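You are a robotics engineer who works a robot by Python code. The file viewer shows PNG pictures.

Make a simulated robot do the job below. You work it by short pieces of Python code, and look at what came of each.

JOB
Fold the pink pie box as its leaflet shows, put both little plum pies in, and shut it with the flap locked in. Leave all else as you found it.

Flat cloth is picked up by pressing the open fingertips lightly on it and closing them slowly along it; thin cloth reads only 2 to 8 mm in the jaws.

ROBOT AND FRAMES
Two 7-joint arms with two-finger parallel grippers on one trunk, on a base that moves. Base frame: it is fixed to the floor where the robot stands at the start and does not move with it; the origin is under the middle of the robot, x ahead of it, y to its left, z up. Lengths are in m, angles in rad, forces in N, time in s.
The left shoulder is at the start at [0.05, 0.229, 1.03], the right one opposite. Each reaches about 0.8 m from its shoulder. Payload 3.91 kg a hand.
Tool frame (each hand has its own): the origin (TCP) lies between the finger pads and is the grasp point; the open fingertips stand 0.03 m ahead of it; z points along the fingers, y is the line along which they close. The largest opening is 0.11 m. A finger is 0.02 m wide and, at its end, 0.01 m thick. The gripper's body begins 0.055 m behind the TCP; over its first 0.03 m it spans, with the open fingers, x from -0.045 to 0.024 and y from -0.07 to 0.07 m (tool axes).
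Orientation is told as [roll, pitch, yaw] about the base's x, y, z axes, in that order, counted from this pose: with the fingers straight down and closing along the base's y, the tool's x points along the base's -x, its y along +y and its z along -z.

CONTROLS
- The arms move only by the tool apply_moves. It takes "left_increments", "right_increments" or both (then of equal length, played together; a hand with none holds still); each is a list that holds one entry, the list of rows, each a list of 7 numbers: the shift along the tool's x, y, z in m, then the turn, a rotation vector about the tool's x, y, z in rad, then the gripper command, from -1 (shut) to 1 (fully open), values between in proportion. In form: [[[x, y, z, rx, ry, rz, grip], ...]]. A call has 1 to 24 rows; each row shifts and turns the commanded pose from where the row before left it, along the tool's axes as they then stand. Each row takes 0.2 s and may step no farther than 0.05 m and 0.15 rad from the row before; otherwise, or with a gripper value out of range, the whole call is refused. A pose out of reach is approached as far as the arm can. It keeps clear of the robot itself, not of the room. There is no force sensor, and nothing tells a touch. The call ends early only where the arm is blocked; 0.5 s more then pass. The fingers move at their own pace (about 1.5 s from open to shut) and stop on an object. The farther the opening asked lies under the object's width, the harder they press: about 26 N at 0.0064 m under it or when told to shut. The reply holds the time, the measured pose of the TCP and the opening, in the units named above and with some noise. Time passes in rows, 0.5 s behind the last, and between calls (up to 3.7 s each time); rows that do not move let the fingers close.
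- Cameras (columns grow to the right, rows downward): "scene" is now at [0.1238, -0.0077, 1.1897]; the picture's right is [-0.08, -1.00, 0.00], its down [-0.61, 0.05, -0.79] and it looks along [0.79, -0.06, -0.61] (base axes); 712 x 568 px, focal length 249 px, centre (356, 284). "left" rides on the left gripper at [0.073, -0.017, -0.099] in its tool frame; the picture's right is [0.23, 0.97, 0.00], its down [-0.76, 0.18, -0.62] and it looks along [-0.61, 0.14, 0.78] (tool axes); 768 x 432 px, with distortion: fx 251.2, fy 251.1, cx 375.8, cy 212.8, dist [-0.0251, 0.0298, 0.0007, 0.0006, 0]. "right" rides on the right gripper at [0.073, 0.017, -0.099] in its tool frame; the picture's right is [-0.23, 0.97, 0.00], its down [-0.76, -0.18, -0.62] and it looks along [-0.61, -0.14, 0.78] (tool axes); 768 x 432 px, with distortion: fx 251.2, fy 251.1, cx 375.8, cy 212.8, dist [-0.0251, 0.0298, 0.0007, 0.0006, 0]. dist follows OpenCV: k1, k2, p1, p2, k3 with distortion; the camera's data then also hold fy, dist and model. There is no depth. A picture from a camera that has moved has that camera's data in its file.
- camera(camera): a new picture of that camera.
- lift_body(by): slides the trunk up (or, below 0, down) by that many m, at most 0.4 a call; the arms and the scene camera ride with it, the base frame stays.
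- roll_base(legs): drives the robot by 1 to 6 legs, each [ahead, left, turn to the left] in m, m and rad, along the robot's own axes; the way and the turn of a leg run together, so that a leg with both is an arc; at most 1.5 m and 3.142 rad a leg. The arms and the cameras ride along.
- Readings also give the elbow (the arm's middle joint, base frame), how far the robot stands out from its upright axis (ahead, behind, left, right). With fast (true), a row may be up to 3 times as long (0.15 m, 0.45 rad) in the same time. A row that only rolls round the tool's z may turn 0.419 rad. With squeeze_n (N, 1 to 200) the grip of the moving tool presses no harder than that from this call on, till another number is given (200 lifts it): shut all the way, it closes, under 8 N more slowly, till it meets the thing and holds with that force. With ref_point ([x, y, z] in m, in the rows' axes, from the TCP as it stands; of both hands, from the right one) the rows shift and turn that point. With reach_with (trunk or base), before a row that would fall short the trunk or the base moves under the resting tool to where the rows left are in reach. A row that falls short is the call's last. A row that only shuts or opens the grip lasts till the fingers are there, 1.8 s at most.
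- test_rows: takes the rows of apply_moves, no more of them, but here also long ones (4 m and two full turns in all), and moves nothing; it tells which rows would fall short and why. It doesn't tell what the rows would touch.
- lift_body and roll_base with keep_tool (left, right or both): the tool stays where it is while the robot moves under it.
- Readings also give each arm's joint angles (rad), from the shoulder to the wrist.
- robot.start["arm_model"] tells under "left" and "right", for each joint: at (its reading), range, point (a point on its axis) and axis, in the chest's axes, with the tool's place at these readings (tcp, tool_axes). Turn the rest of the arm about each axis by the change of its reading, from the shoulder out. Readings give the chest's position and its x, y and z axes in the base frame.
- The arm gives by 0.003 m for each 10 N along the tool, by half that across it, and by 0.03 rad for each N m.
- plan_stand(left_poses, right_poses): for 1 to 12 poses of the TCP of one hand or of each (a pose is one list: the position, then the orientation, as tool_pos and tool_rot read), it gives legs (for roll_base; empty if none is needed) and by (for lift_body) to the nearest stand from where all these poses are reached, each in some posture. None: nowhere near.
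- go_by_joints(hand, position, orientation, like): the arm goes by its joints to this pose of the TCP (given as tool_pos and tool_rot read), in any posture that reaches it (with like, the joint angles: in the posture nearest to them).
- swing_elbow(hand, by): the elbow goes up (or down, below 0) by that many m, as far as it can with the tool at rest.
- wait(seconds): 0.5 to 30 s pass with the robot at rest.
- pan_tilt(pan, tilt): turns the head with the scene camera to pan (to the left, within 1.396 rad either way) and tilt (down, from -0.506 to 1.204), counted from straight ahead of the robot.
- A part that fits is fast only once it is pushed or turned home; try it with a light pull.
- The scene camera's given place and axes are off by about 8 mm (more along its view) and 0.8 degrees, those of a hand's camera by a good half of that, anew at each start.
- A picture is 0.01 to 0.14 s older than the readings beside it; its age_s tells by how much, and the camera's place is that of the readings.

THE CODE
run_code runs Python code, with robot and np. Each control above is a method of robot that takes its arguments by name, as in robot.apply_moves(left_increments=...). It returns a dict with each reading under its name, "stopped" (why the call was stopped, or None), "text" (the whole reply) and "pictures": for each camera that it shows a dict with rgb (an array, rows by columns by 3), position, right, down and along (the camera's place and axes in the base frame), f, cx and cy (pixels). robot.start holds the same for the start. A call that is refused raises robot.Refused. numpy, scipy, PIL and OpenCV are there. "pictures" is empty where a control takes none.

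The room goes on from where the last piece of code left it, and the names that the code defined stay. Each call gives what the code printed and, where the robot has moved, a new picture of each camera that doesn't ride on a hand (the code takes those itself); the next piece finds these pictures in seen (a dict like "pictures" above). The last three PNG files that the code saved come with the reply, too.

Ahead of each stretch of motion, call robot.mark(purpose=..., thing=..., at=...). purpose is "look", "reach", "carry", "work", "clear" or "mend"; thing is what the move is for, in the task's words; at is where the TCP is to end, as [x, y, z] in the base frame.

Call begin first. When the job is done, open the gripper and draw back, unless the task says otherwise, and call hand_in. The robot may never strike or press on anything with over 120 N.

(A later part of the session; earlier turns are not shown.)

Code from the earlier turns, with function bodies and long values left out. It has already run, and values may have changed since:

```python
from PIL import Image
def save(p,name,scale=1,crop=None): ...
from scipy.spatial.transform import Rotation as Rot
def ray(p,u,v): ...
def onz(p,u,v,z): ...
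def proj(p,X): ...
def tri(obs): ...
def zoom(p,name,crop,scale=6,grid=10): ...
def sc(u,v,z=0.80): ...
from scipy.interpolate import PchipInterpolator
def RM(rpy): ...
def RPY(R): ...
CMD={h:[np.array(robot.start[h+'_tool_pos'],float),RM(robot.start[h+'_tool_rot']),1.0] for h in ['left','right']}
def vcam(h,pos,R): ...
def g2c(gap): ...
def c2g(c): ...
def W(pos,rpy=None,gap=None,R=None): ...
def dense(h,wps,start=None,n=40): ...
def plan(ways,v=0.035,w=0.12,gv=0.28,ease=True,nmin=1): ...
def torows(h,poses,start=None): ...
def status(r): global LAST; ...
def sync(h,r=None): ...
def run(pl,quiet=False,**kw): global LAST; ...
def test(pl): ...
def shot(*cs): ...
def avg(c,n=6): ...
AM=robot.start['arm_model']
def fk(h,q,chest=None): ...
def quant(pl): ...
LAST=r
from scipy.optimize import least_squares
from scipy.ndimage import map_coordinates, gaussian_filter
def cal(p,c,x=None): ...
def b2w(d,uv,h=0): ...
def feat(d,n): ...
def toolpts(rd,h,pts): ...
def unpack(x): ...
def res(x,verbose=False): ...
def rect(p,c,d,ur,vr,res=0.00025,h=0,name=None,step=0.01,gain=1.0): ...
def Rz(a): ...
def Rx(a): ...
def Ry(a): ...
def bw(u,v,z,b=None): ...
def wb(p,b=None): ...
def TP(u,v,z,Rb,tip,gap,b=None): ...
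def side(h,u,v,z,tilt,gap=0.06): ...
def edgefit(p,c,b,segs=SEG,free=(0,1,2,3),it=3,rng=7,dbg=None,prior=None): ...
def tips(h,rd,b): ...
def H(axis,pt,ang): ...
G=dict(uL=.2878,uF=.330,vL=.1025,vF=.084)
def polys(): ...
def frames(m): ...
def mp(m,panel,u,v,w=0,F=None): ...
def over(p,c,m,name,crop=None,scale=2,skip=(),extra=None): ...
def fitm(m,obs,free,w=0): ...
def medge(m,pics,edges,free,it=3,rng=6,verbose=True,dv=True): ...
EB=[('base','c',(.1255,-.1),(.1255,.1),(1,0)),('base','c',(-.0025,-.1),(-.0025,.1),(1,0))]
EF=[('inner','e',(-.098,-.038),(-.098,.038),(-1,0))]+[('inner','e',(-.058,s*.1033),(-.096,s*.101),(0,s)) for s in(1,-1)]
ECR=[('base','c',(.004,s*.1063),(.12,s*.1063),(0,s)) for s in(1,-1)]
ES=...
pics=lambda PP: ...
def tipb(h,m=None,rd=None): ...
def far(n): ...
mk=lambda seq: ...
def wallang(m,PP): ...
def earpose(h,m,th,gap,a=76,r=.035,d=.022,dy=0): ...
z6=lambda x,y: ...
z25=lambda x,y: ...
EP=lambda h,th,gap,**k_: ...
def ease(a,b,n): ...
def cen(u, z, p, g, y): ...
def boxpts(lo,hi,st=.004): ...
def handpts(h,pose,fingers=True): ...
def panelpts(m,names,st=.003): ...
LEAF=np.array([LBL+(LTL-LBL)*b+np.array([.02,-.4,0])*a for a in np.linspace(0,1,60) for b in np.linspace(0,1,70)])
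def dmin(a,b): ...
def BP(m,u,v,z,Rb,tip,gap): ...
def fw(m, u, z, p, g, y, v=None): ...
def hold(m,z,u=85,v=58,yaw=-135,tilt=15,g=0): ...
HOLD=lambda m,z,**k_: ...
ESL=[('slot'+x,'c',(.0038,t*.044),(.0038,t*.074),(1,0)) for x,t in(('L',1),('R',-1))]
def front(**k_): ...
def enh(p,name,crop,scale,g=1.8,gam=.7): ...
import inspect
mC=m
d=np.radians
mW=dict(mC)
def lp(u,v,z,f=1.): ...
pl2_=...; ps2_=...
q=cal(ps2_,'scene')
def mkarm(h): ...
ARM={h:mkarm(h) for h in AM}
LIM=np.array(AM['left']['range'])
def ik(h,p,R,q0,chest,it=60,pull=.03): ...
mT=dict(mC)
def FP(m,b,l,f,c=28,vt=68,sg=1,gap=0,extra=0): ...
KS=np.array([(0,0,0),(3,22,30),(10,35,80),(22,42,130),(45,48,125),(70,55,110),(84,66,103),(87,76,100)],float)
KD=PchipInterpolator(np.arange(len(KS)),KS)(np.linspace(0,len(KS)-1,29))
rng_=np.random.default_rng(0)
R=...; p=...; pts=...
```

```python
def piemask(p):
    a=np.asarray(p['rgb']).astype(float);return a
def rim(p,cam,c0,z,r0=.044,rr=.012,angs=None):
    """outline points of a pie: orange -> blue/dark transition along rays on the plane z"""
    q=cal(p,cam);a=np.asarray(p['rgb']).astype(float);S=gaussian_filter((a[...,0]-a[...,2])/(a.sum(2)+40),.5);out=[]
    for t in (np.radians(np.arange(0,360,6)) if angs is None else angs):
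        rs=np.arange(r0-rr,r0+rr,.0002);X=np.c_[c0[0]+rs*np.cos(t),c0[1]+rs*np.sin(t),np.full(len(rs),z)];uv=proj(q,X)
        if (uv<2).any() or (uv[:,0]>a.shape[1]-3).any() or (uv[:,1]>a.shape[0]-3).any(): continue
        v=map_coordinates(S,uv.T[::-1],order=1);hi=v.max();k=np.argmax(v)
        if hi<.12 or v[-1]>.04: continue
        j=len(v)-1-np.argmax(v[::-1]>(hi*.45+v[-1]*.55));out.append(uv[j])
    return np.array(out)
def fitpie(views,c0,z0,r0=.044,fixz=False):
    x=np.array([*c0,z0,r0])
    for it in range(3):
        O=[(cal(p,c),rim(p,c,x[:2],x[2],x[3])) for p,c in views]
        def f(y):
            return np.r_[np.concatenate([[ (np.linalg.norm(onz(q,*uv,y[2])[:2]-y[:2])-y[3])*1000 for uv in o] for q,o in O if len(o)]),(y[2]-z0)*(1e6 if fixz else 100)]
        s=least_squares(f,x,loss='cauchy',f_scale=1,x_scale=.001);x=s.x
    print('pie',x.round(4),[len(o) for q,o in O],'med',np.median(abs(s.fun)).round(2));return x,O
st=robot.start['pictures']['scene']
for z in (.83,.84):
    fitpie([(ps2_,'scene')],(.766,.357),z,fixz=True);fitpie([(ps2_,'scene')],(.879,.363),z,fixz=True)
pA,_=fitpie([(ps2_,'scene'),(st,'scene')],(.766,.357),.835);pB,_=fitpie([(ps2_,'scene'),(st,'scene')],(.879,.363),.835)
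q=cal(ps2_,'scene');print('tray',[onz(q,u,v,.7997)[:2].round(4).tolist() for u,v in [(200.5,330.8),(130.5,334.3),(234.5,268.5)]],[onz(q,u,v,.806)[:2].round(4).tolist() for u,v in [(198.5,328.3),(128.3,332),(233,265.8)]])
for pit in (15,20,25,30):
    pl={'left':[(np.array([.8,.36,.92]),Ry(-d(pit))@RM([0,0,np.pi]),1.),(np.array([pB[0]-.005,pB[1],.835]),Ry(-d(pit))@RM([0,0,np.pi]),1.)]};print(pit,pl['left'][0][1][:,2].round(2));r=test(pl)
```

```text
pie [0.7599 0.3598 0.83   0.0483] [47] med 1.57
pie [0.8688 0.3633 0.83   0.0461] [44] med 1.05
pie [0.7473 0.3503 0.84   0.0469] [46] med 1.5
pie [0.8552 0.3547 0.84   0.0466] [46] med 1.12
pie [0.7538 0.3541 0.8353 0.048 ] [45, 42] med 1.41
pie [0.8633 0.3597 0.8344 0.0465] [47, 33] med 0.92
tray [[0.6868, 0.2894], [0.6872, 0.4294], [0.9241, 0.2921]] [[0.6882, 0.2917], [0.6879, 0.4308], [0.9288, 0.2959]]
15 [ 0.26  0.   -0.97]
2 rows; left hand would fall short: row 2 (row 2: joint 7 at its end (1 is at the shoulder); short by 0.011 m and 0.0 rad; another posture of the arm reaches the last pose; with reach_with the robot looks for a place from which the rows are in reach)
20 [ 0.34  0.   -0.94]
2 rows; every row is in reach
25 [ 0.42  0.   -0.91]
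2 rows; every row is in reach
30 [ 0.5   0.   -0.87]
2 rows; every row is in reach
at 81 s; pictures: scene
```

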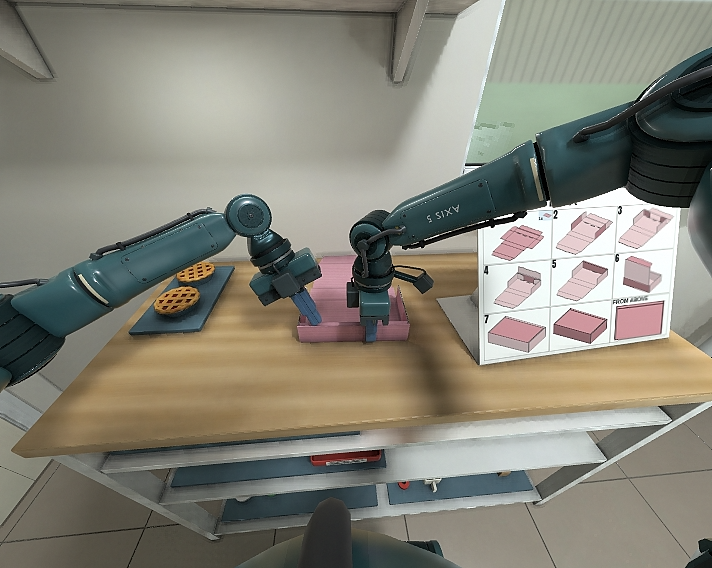

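```python
mW=dict(mC);mW['x']=.6389
Tb=frames(mW)['base'];Th=np.eye(4);Th[:3,:3]=CMD['right'][1];Th[:3,3]=CMD['right'][0]+[-.0012,0,.0045];GR=np.linalg.inv(Tb)@Th
mT=dict(mC);mT.update(x=.538,y=-.052,yaw=90)
def RH(m):
    T=frames(m)['base']@GR;return (T[:3,3],T[:3,:3],-1.)
def PR(yaw,pit): return Rz(d(yaw))@Ry(-d(pit))@RM([0,0,np.pi])
N=20;s=np.r_[0,0,ease(0,1,N-2)];sx=np.sin(np.pi/2*np.clip(s*1.15,0,1))**1.0
sx=PchipInterpolator([0,.1,.45,.8,1],[0,.13,.68,.98,1])(s)
ms=[dict(mW,x=mW['x']+(mT['x']-mW['x'])*a,y=mW['y']+(mT['y']-mW['y'])*a,yaw=mW['yaw']+(90-mW['yaw'])*b) for a,b in zip(sx,s)]
prA=PR(14,12);preA=np.array([pA[0],pA[1],.835])-prA[:,2]*.068
pL=plan({'left':[(CMD['left'][0]+[0,.012,.04],CMD['left'][1],-1.),(np.array([.68,.17,.935]),None,0.),(preA+[-.004,-.02,.018],prA,1.),(preA,prA,1.)]},v=.0245,w=.1,nmin=N)
print(len(pL['left']))
pl={'right':[RH(m) for m in ms],'left':pL['left']}
n=max(len(pl['right']),len(pl['left']))
for h in pl: pl[h]+= [pl[h][-1]]*(n-len(pl[h]))
pl=quant(pl)
TRAY=boxpts([.687,.289,.8],[.93,.431,.807])
ALLP=['base','sideL','sideR','front','back','lid','flap']
print('tray',[dmin(panelpts(m,['lid','flap']),TRAY) for m in ms])
print('xmax',max(panelpts(m,['flap'])[:,0].max() for m in ms).round(3))
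print('leaf',[min(dmin(panelpts(m,ALLP),LEAF),dmin(handpts('right',p),LEAF)) for m,p in zip(ms,pl['right'])][::2])
print('hands',[dmin(handpts('left',a),handpts('right',b)) for a,b in zip(pl['left'],pl['right'])][:8])
print('left-box',[dmin(handpts('left',a),panelpts(m,ALLP)) for a,m in zip(pl['left'],ms)][:10])
r=test(pl)
```

```text
20
tray [224, 224, 217, 192, 168, 146, 125, 104, 83, 64, 47, 32, 24, 34, 36, 39, 36, 32, 52, 65]
xmax 0.972
leaf [95, 94, 92, 88, 88, 95, 106, 123, 133, 139]
hands [28, 25, 28, 42, 60, 83, 107, 123]
left-box [2, 21, 32, 35, 44, 53, 61, 75, 91, 98]
20 rows; every row is in reach
at 81 s; pictures: scene
```

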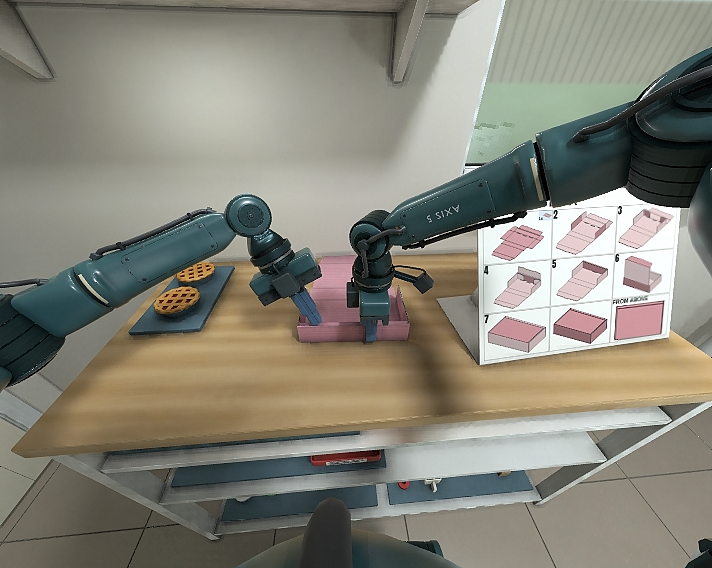

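```python
robot.mark(purpose='carry',thing='pie box, turned so that its lid is in reach; the left hand heads for the near pie',at=[float(x) for x in pl['right'][-1][0]])
r=run(pl); print(tipb('right',mT))
pl3=avg('left',4);pr3=avg('right',4);ps3=avg('scene',4)
over(ps3,'scene',mT,'s.png',(100,230,460,490),3.5)
Image.fromarray(np.asarray(pl3['rgb'])).resize((1536,864),Image.BICUBIC).save('l.png')
over(pr3,'right',mT,'r.png',None,2)
```

```text
left pos [0.7385 0.3499 0.9019] rot [-0.001, 0.21, -2.897] gap 0.1099 err mm [-1.6 -0.8  0.4] rot err [ 0.001 -0.     0.   ] 
   q [1.531, 0.922, -1.326, 1.419, 1.372, -1.62, -2.424] elbow [0.4345, 0.4614, 1.0288]
right pos [ 0.5706 -0.0496  0.8427] rot [0.029, 0.003, 3.141] gap 0.0086 err mm [0.6 0.2 2.4] rot err [ 0.006 -0.003 -0.001] 
   q [2.053, 0.302, -2.101, 1.894, -1.22, 1.131, 1.382] elbow [0.4988, -0.3048, 1.1636]
chest [0.1789, 0.0003, 1.0302] base [0.1802, -0.0022, -0.001] stopped None t 85.1
[[5.8, -32.7, 11.8], [-2.8, -32.7, 12.0]]
at 85 s; pictures: scene, s.png, l.png, r.png
```

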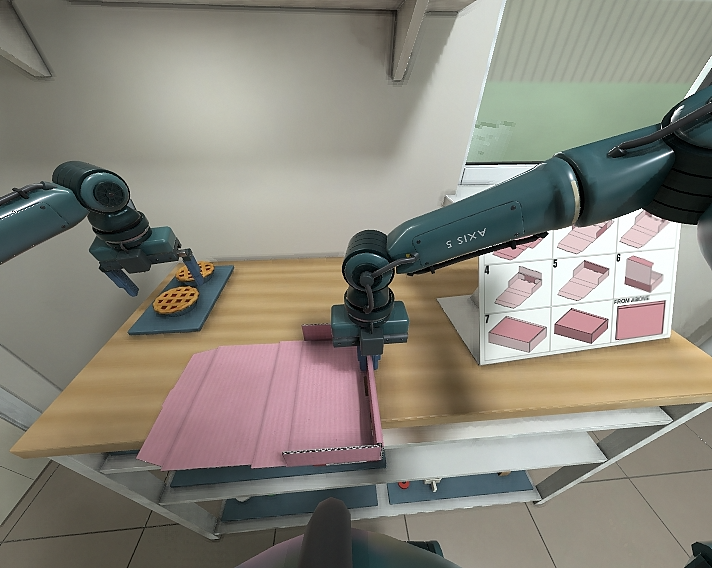

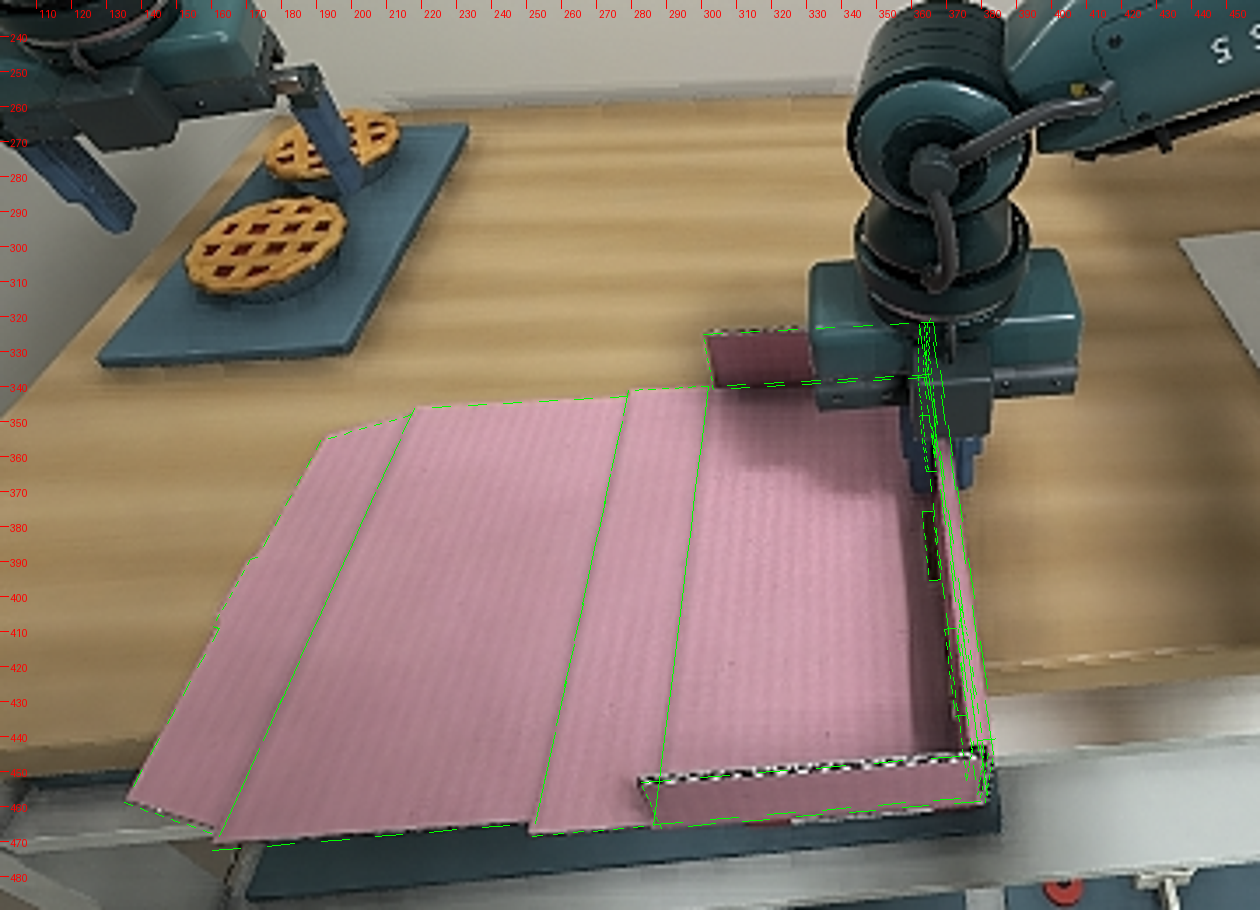

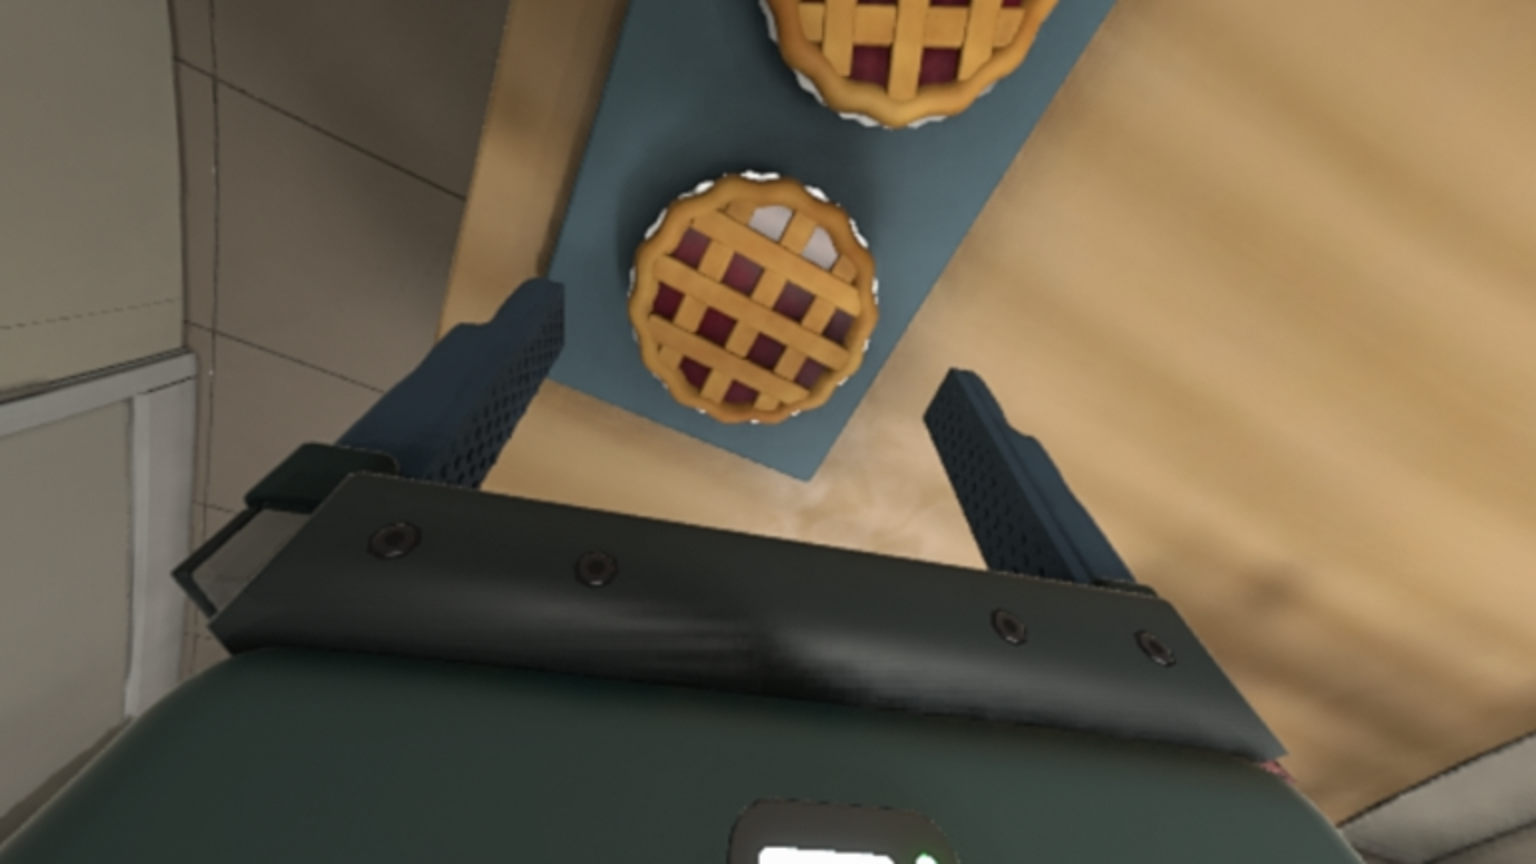

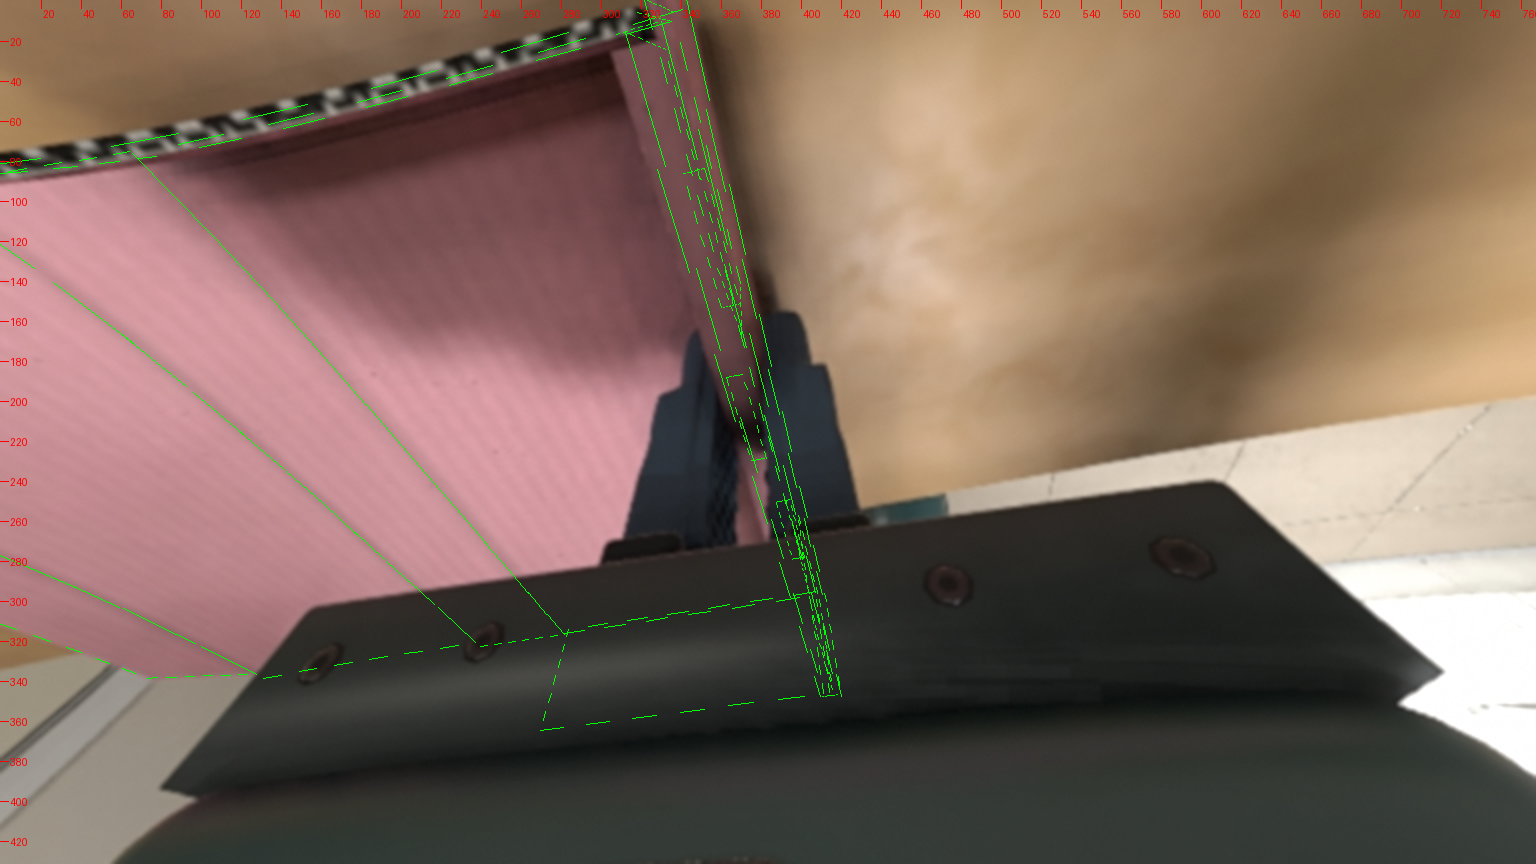

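```python
for z in (.83,.835,.84): x,O=fitpie([(pl3,'left')],pA[:2],z,.045,fixz=True)
x,O=fitpie([(pl3,'left'),(ps3,'scene')],pA[:2],.835,.045);pA2=x
x,O2=fitpie([(pl3,'left'),(ps3,'scene')],pB[:2],.835,.045);pB2=x
def circ(x,z=None,r=None,n=40):
    t=np.linspace(0,2*np.pi,n,endpoint=False);r=r or x[3];return np.c_[x[0]+r*np.cos(t),x[1]+r*np.sin(t),np.full(n,x[2] if z is None else z)]
over(pl3,'left',mT,'a.png',(290,0,550,230),4.5,extra=np.vstack([circ(pA2),circ(pB2)]))
over(ps3,'scene',mT,'b.png',(140,250,230,330),12,extra=np.vstack([circ(pA2),circ(pB2),circ(pA2,.806,.037,20)]))
ql=cal(pl3,'left'); qs=cal(ps3,'scene')
print('tray corner',onz(ql,404.5,240,.806),onz(qs,198,328,.806))
```

```text
pie [0.7467 0.3526 0.83   0.0453] [53] med 0.81
pie [0.7477 0.3533 0.835  0.0441] [52] med 0.78
pie [0.7487 0.3539 0.84   0.0429] [50] med 0.71
pie [0.7487 0.3525 0.8358 0.0444] [51, 46] med 0.93
pie [0.8626 0.3605 0.8353 0.0466] [20, 27] med 0.95
tray corner [0.68001527 0.28656893 0.806     ] [0.68856757 0.29166078 0.806     ]
at 85 s; pictures: a.png, b.png
```

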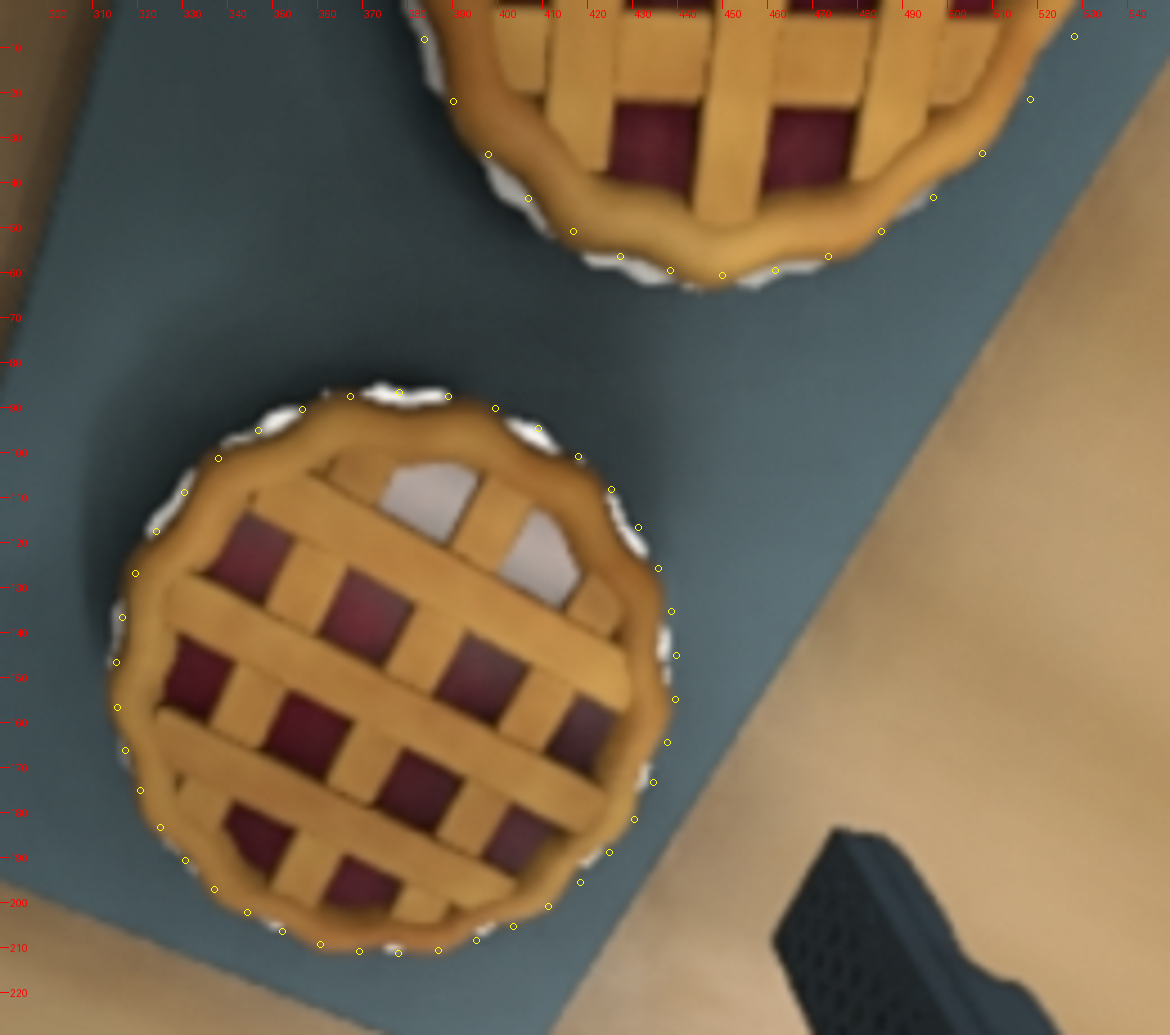

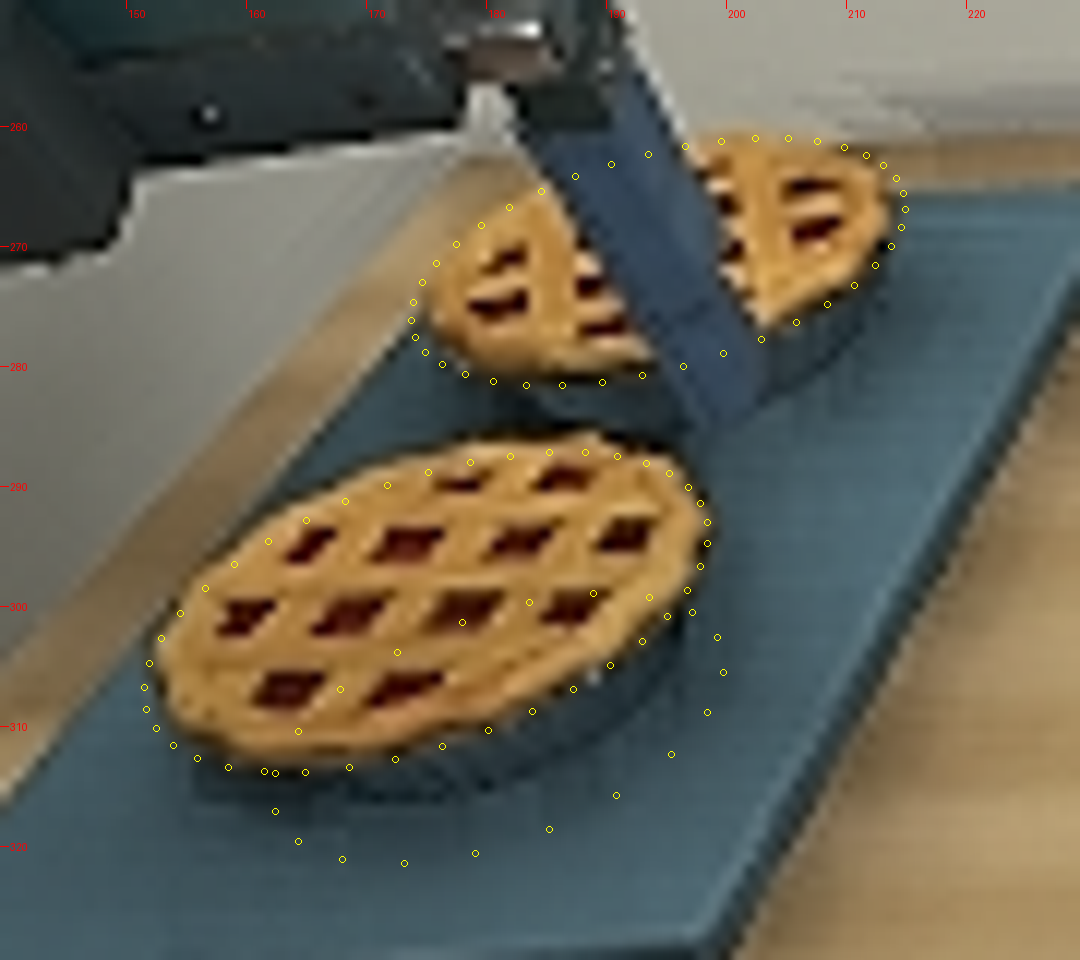

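```python
cA=np.array([.7478,.3533,.8335]);gA=cA-prA[:,2]*.015+[.001,.0005,-.0005]
p0=CMD['left'][0].copy();s=ease(0,1,5);sxy=np.minimum(1,s*1.6)
side_=(gA-p0)-prA[:,2]*((gA-p0)@prA[:,2]);ax_=prA[:,2]*((gA-p0)@prA[:,2])
L=[(p0+side_*b+ax_*a,prA,1.) for a,b in zip(s,sxy)]+[(gA,prA,1.)]+[(gA,prA,-1.)]*3
R_=[(CMD['right'][0],CMD['right'][1],g2c(.030))]*len(L)
pl={'left':L,'right':R_};r=test(pl)
robot.mark(purpose='reach',thing='near plum pie',at=[float(x) for x in gA])
r=run(pl,squeeze_n=8)
pl4=avg('left',2);pr4=avg('right',4);ps4=avg('scene',4)
zoom(ps4,'s.png',(330,320,420,480),7)
Image.fromarray(np.asarray(pl4['rgb'])).resize((1536,864),Image.BICUBIC).save('l.png')
Image.fromarray(np.asarray(pr4['rgb'])).resize((1536,864),Image.BICUBIC).save('r.png')
```

```text
9 rows; every row is in reach
left pos [0.7454 0.3537 0.8497] rot [-0.003, 0.21, -2.897] gap 0.0873 err mm [-0.4  0.7  2. ] rot err [0.003 0.    0.001] 
   q [1.477, 0.925, -1.401, 1.405, 1.36, -1.497, -2.423] elbow [0.4331, 0.4656, 1.0144]
right pos [ 0.571  -0.0501  0.8417] rot [0.041, 0.004, 3.139] gap 0.0298 err mm [ 1.  -0.3  1.4] rot err [-0.006 -0.004 -0.003] 
   q [2.061, 0.298, -2.096, 1.89, -1.211, 1.145, 1.381] elbow [0.4987, -0.3073, 1.1614]
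chest [0.1782, -0.0001, 1.0262] base [0.1802, -0.0022, -0.001] stopped None t 88.8
at 89 s; pictures: scene, s.png, l.png, r.png
```

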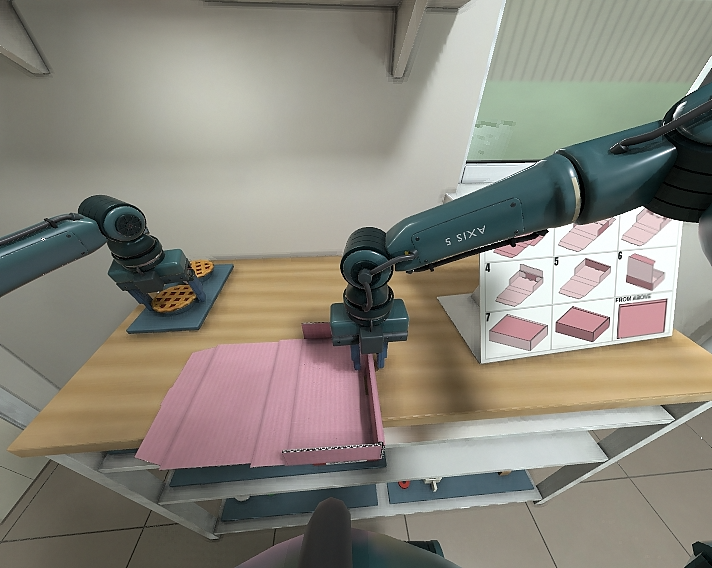

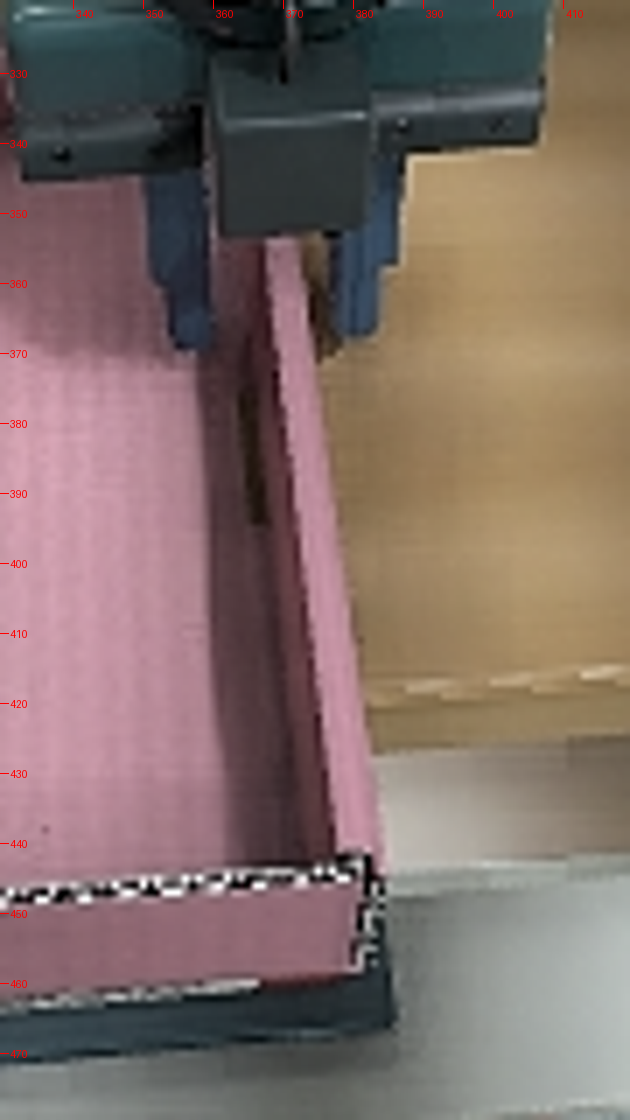

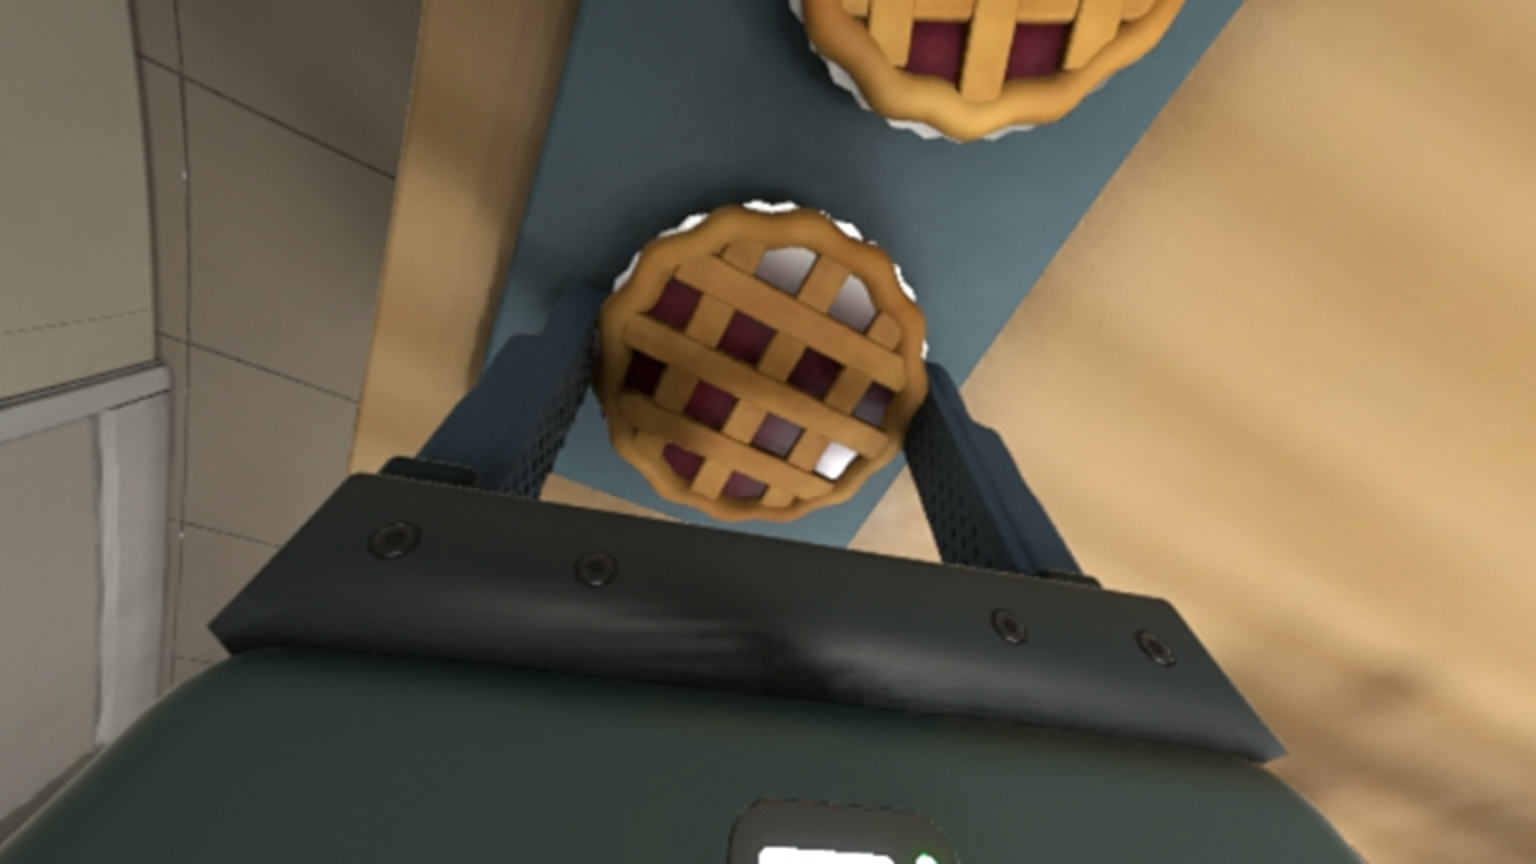

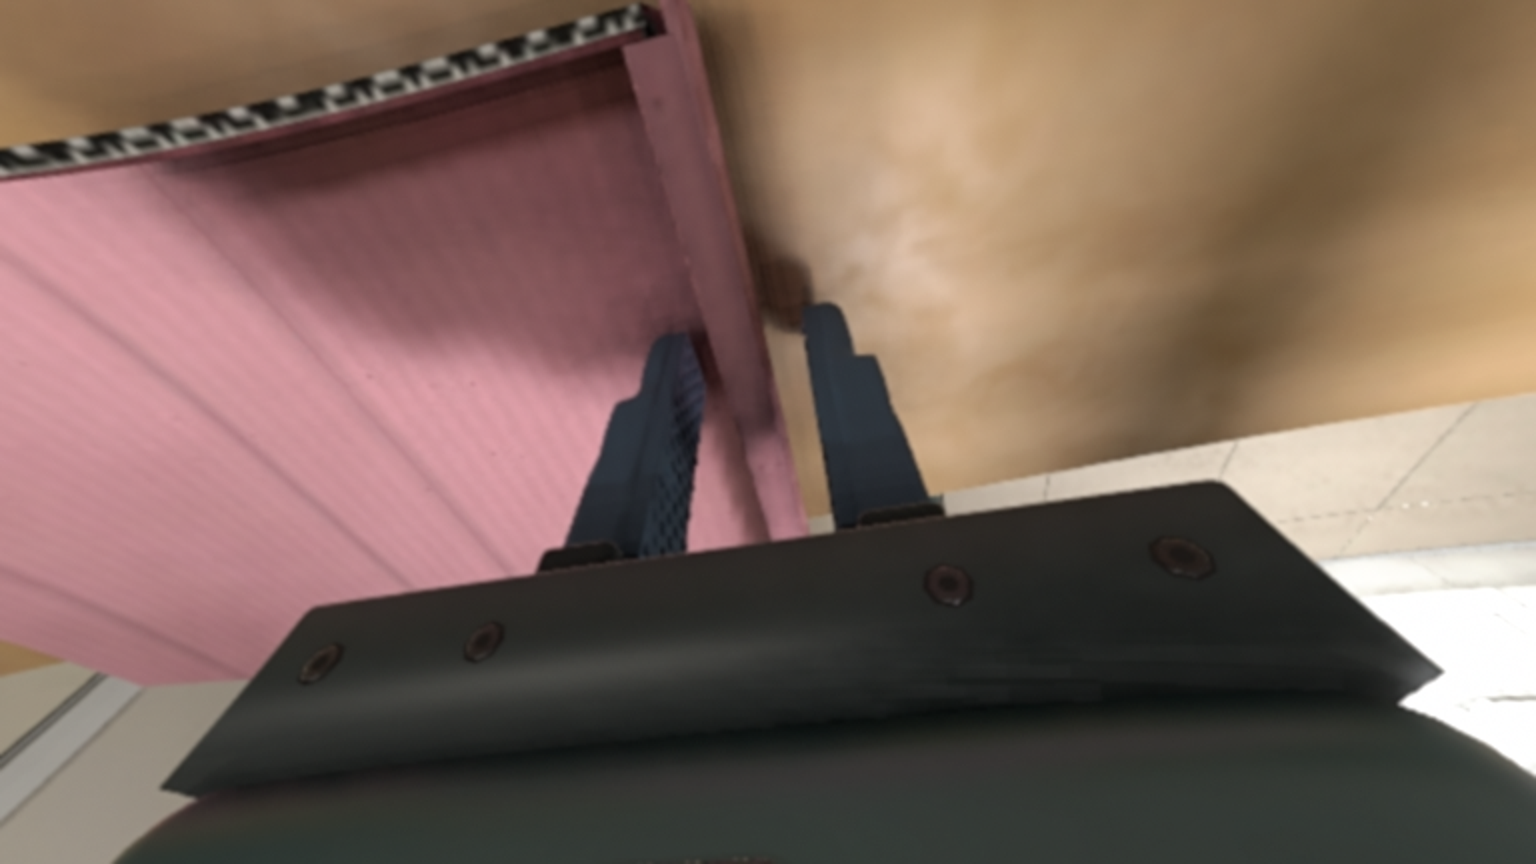

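```python
def trayedge(p,cam,y0,xs,sgn,z=.81):
    q=cal(p,cam);a=np.asarray(p['rgb']).astype(float);S=gaussian_filter((a[...,0]-a[...,2])/(a.sum(2)+20),.6);out=[]
    for x in xs:
        ys=y0+np.arange(-.008,.008,.0001);uv=proj(q,np.c_[np.full(len(ys),x),ys,np.full(len(ys),z)])
        if (uv<2).any() or (uv[:,1]>265).any(): continue
        v=map_coordinates(S,uv.T[::-1],order=1);j=np.argmax(sgn*np.gradient(gaussian_filter(v,4)));out.append(uv[j])
    return q,np.array(out)
E={}
for n,p in (('3',pl3),('4',pl4)):
    E[n+'R']=trayedge(p,'left',.290,np.arange(.70,.715,.002).tolist()+np.arange(.77,.84,.005).tolist(),-1);E[n+'L']=trayedge(p,'left',.428,np.arange(.77,.84,.005),1)
for z in (.804,.808,.812,.816):
    o={k:np.median([onz(q,*uv,z)[1] for uv in U]) for k,(q,U) in E.items()};print(z,{k:round(v,4) for k,v in o.items()},'widths',round(o['3L']-o['3R'],4),round(o['4L']-o['4R'],4))
ELID=[('lid','e',(.175,.1025),(.285,.1025),(0,1)),('lid','e',(.175,-.1025),(.285,-.1025),(0,-1)),('flap','e',(.33,.02),(.33,.082),(1,0)),('flap','e',(.33,-.02),(.33,-.082),(1,0)),('flap','e',(.29,.0973),(.329,.0843),(.3,1)),('flap','e',(.29,-.0973),(.329,-.0843),(.3,-1)),('back','c',(.1705,-.1),(.1705,.1),(1,0)),('lid','c',(.2878,-.095),(.2878,.095),(1,0)),EB[0]]
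EFW=[('front','e',(-.0485,-.1),(-.0485,.1),(-1,0))]
m1=medge(mT,[(ps4,'scene')],ELID+ES,['x','y','yaw'])
m1=medge(mT,[(ps4,'scene'),(pr4,'right')],ELID+ES+EFW,['x','y','yaw','front','sideL','sideR'])
over(pr4,'right',m1,'r.png',None,2);over(ps4,'scene',m1,'s.png',(120,300,420,490),4.5)
```

```text
0.804 {'3R': np.float64(0.2867), '3L': np.float64(0.4314), '4R': np.float64(0.2869), '4L': np.float64(0.4323)} widths 0.1447 0.1453
0.808 {'3R': np.float64(0.2885), '3L': np.float64(0.4304), '4R': np.float64(0.2894), '4L': np.float64(0.431)} widths 0.1419 0.1416
0.812 {'3R': np.float64(0.2903), '3L': np.float64(0.4295), '4R': np.float64(0.292), '4L': np.float64(0.4298)} widths 0.1392 0.1378
0.816 {'3R': np.float64(0.2921), '3L': np.float64(0.4285), '4R': np.float64(0.2945), '4L': np.float64(0.4285)} widths 0.1364 0.1341
{'x': 0.537, 'y': -0.0523, 'yaw': 89.5} n 293 med 0.2 offs [[0.0, 0.0, 0.3]]
{'x': 0.5383, 'y': -0.0521, 'yaw': 89.7, 'front': 88.9, 'sideL': 88.6, 'sideR': 92.6} n 461 med 0.21 offs [[-0.4, -0.4, 0.8], [0.4, 0.4, -0.8]]
at 89 s; pictures: r.png, s.png
```

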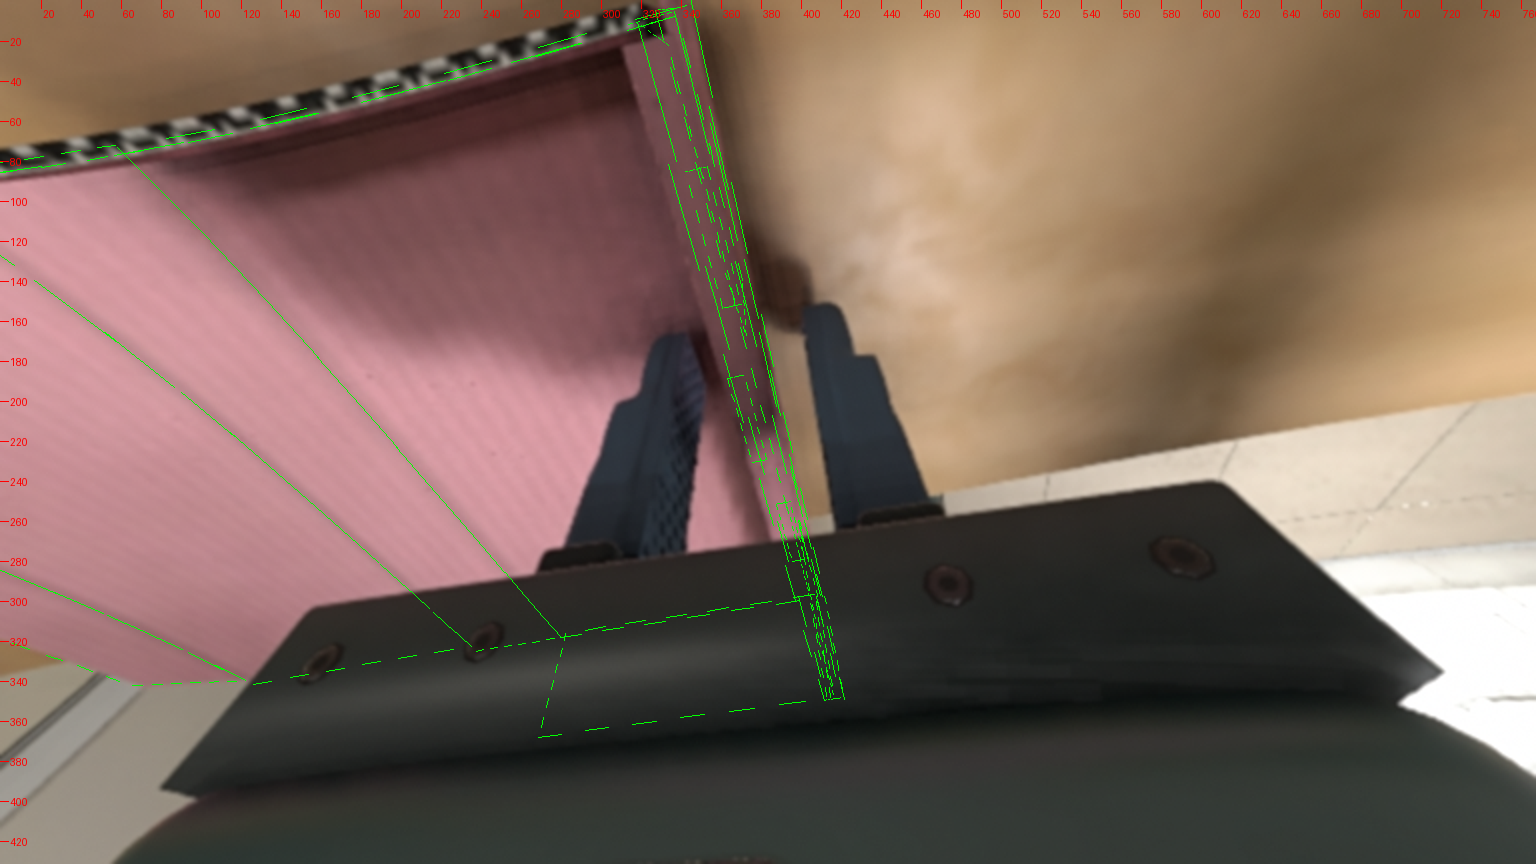

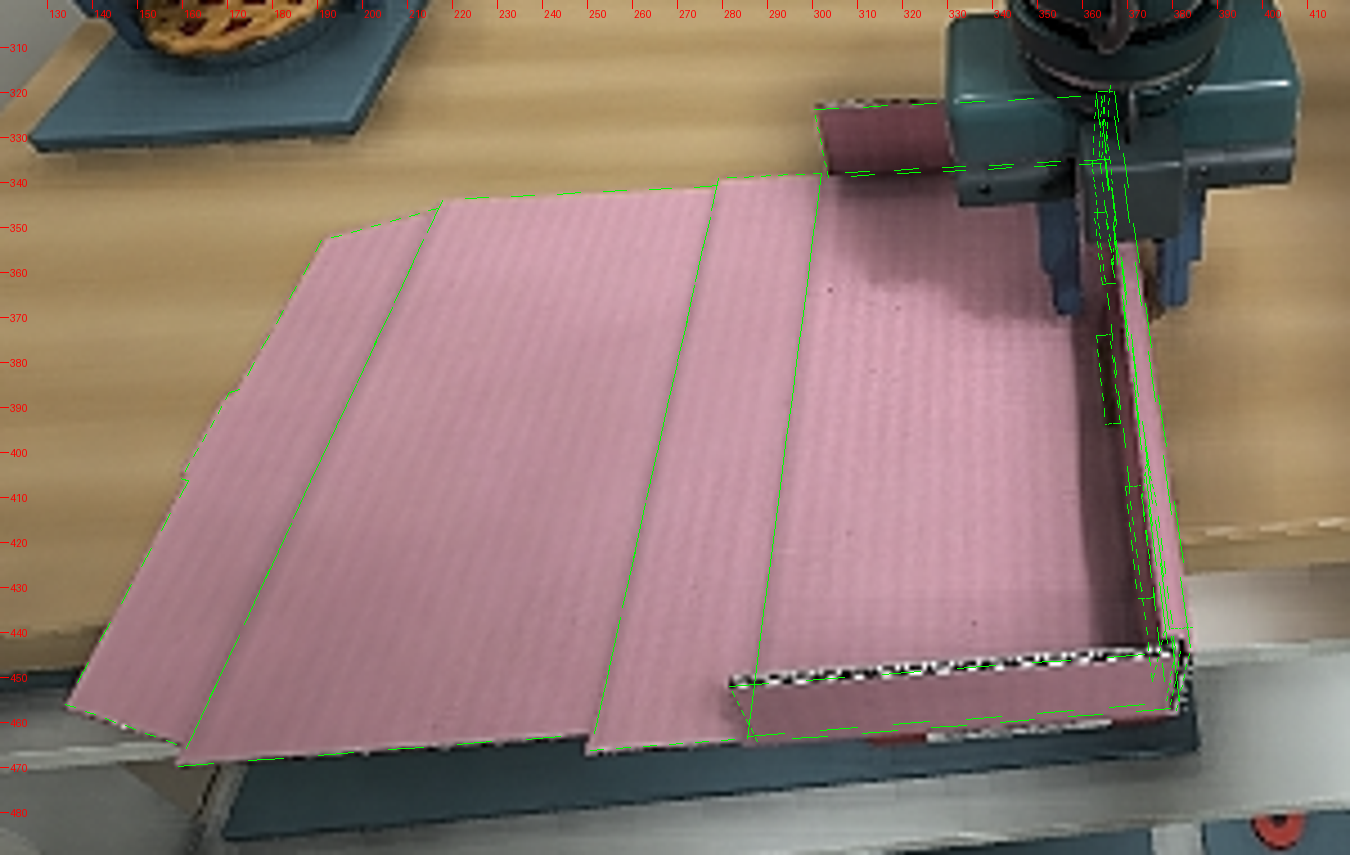

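```python
mT=dict(mC);mT.update(x=.5380,y=-.0521,yaw=89.7)
def RT(m,u,v,z,tau,gap=0,y=0):  # right hand, closing along u, wrist leaning toward -u by tau
    return fw(m,u,z,tau,gap,y,v=v)
Fb=frames(mT)['base'];bx=lambda u,v,z:(Fb@[u/1000,v/1000,z/1000,1])[:3]
prP=PR(-.3,12);offA=prA.T@(gA-cA)   # TCP - pie centre, tool axes
spotA=bx(73,-51,0);pA_end=np.r_[spotA[:2],0]+np.r_[(prP@offA)[:2],.8410]
lw=[(gA+[-.001,-.001,.03],prA,-1.),(gA+[-.03,-.06,.072],None,-1.),(pA_end+[.012,.075,.078],None,-1.),(pA_end+[0,.004,.058],prP,-1.),(pA_end+[0,0,.03],prP,-1.)]
pL=plan({'left':lw},v=[.016,.03,.034,.028,.016])
rw=[RT(mT,0.5,-32,40,-1,30),RT(mT,-3,-31,66,2,30),RT(mT,-50,-22,86,23,0)]
pR=plan({'right':rw},v=.022,w=.09,gv=.14)
pl={'left':pL['left'],'right':pR['right']};n=max(map(len,pl.values()))
for h in pl: pl[h]+=[pl[h][-1]]*(n-len(pl[h]))
pl=quant(pl)
def piepts(pose,off,r=.046):
    c=pose[0]-pose[1]@off;return np.vstack([circ([*c,r],c[2]+dz,rr) for dz,rr in((.004,r),(0,r),(-.013,.041),(-.026,.037))])
BOXP=panelpts(mT,['sideL','sideR','front','top','inner'])
print('hands',[dmin(handpts('left',a),handpts('right',b)) for a,b in zip(pl['left'],pl['right'])][-8:])
print('pie-box',[dmin(piepts(a,offA),BOXP) for a in pl['left']][-10:],dmin(piepts((pA_end,prP),offA),BOXP))
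print('hand-box',[dmin(handpts('left',(a[0],a[1],g2c(.088))),BOXP) for a in pl['left']][-6:],dmin(handpts('left',(pA_end,prP,g2c(.1))),BOXP))
print('right-box',[dmin(handpts('right',a),BOXP) for a in pl['right']][:10],'leaf',min(dmin(handpts('right',a),LEAF) for a in pl['right']))
r=test(pl)
if 'short' not in r['text']:
    robot.mark(purpose='carry',thing='first plum pie, into the pie box',at=[float(x) for x in pA_end])
    r=run(pl)
    pl5=avg('left',2);pr5=avg('right',2);ps5=avg('scene',2)
    over(pl5,'left',mT,'l.png',None,2);over(pr5,'right',mT,'r.png',None,2);over(ps5,'scene',mT,'s.png',(200,230,460,490),4)
```

```text
hands [142, 112, 84, 55, 29, 21, 19, 18]
pie-box [112, 82, 58, 42, 35, 31, 26, 20, 16, 14] 9
hand-box [49, 50, 40, 25, 16, 15] 3
right-box [10, 12, 20, 27, 34, 41, 52, 58, 58, 58] leaf 75
17 rows; every row is in reach
left pos [0.5859 0.0208 0.8725] rot [0.004, 0.206, 3.136] gap 0.0873 err mm [-1.5 -0.1  1.5] rot err [-0.004  0.003 -0.001] 
   q [1.569, 0.367, -1.478, 1.929, 1.395, -1.651, -1.599] elbow [0.5272, 0.32, 1.0301]
right pos [ 0.5598 -0.1132  0.9149] rot [-0.402, 0.0, 3.141] gap 0.0 err mm [0.1 0.7 0.5] rot err [ 0.001 -0.     0.005] 
   q [2.094, 0.852, -1.974, 2.094, -1.089, 1.049, 1.084] elbow [0.4201, -0.4507, 1.1313]
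chest [0.1781, -0.0, 1.0306] base [0.1802, -0.0022, -0.001] stopped None t 92.6
at 93 s; pictures: scene, l.png, r.png, s.png
```

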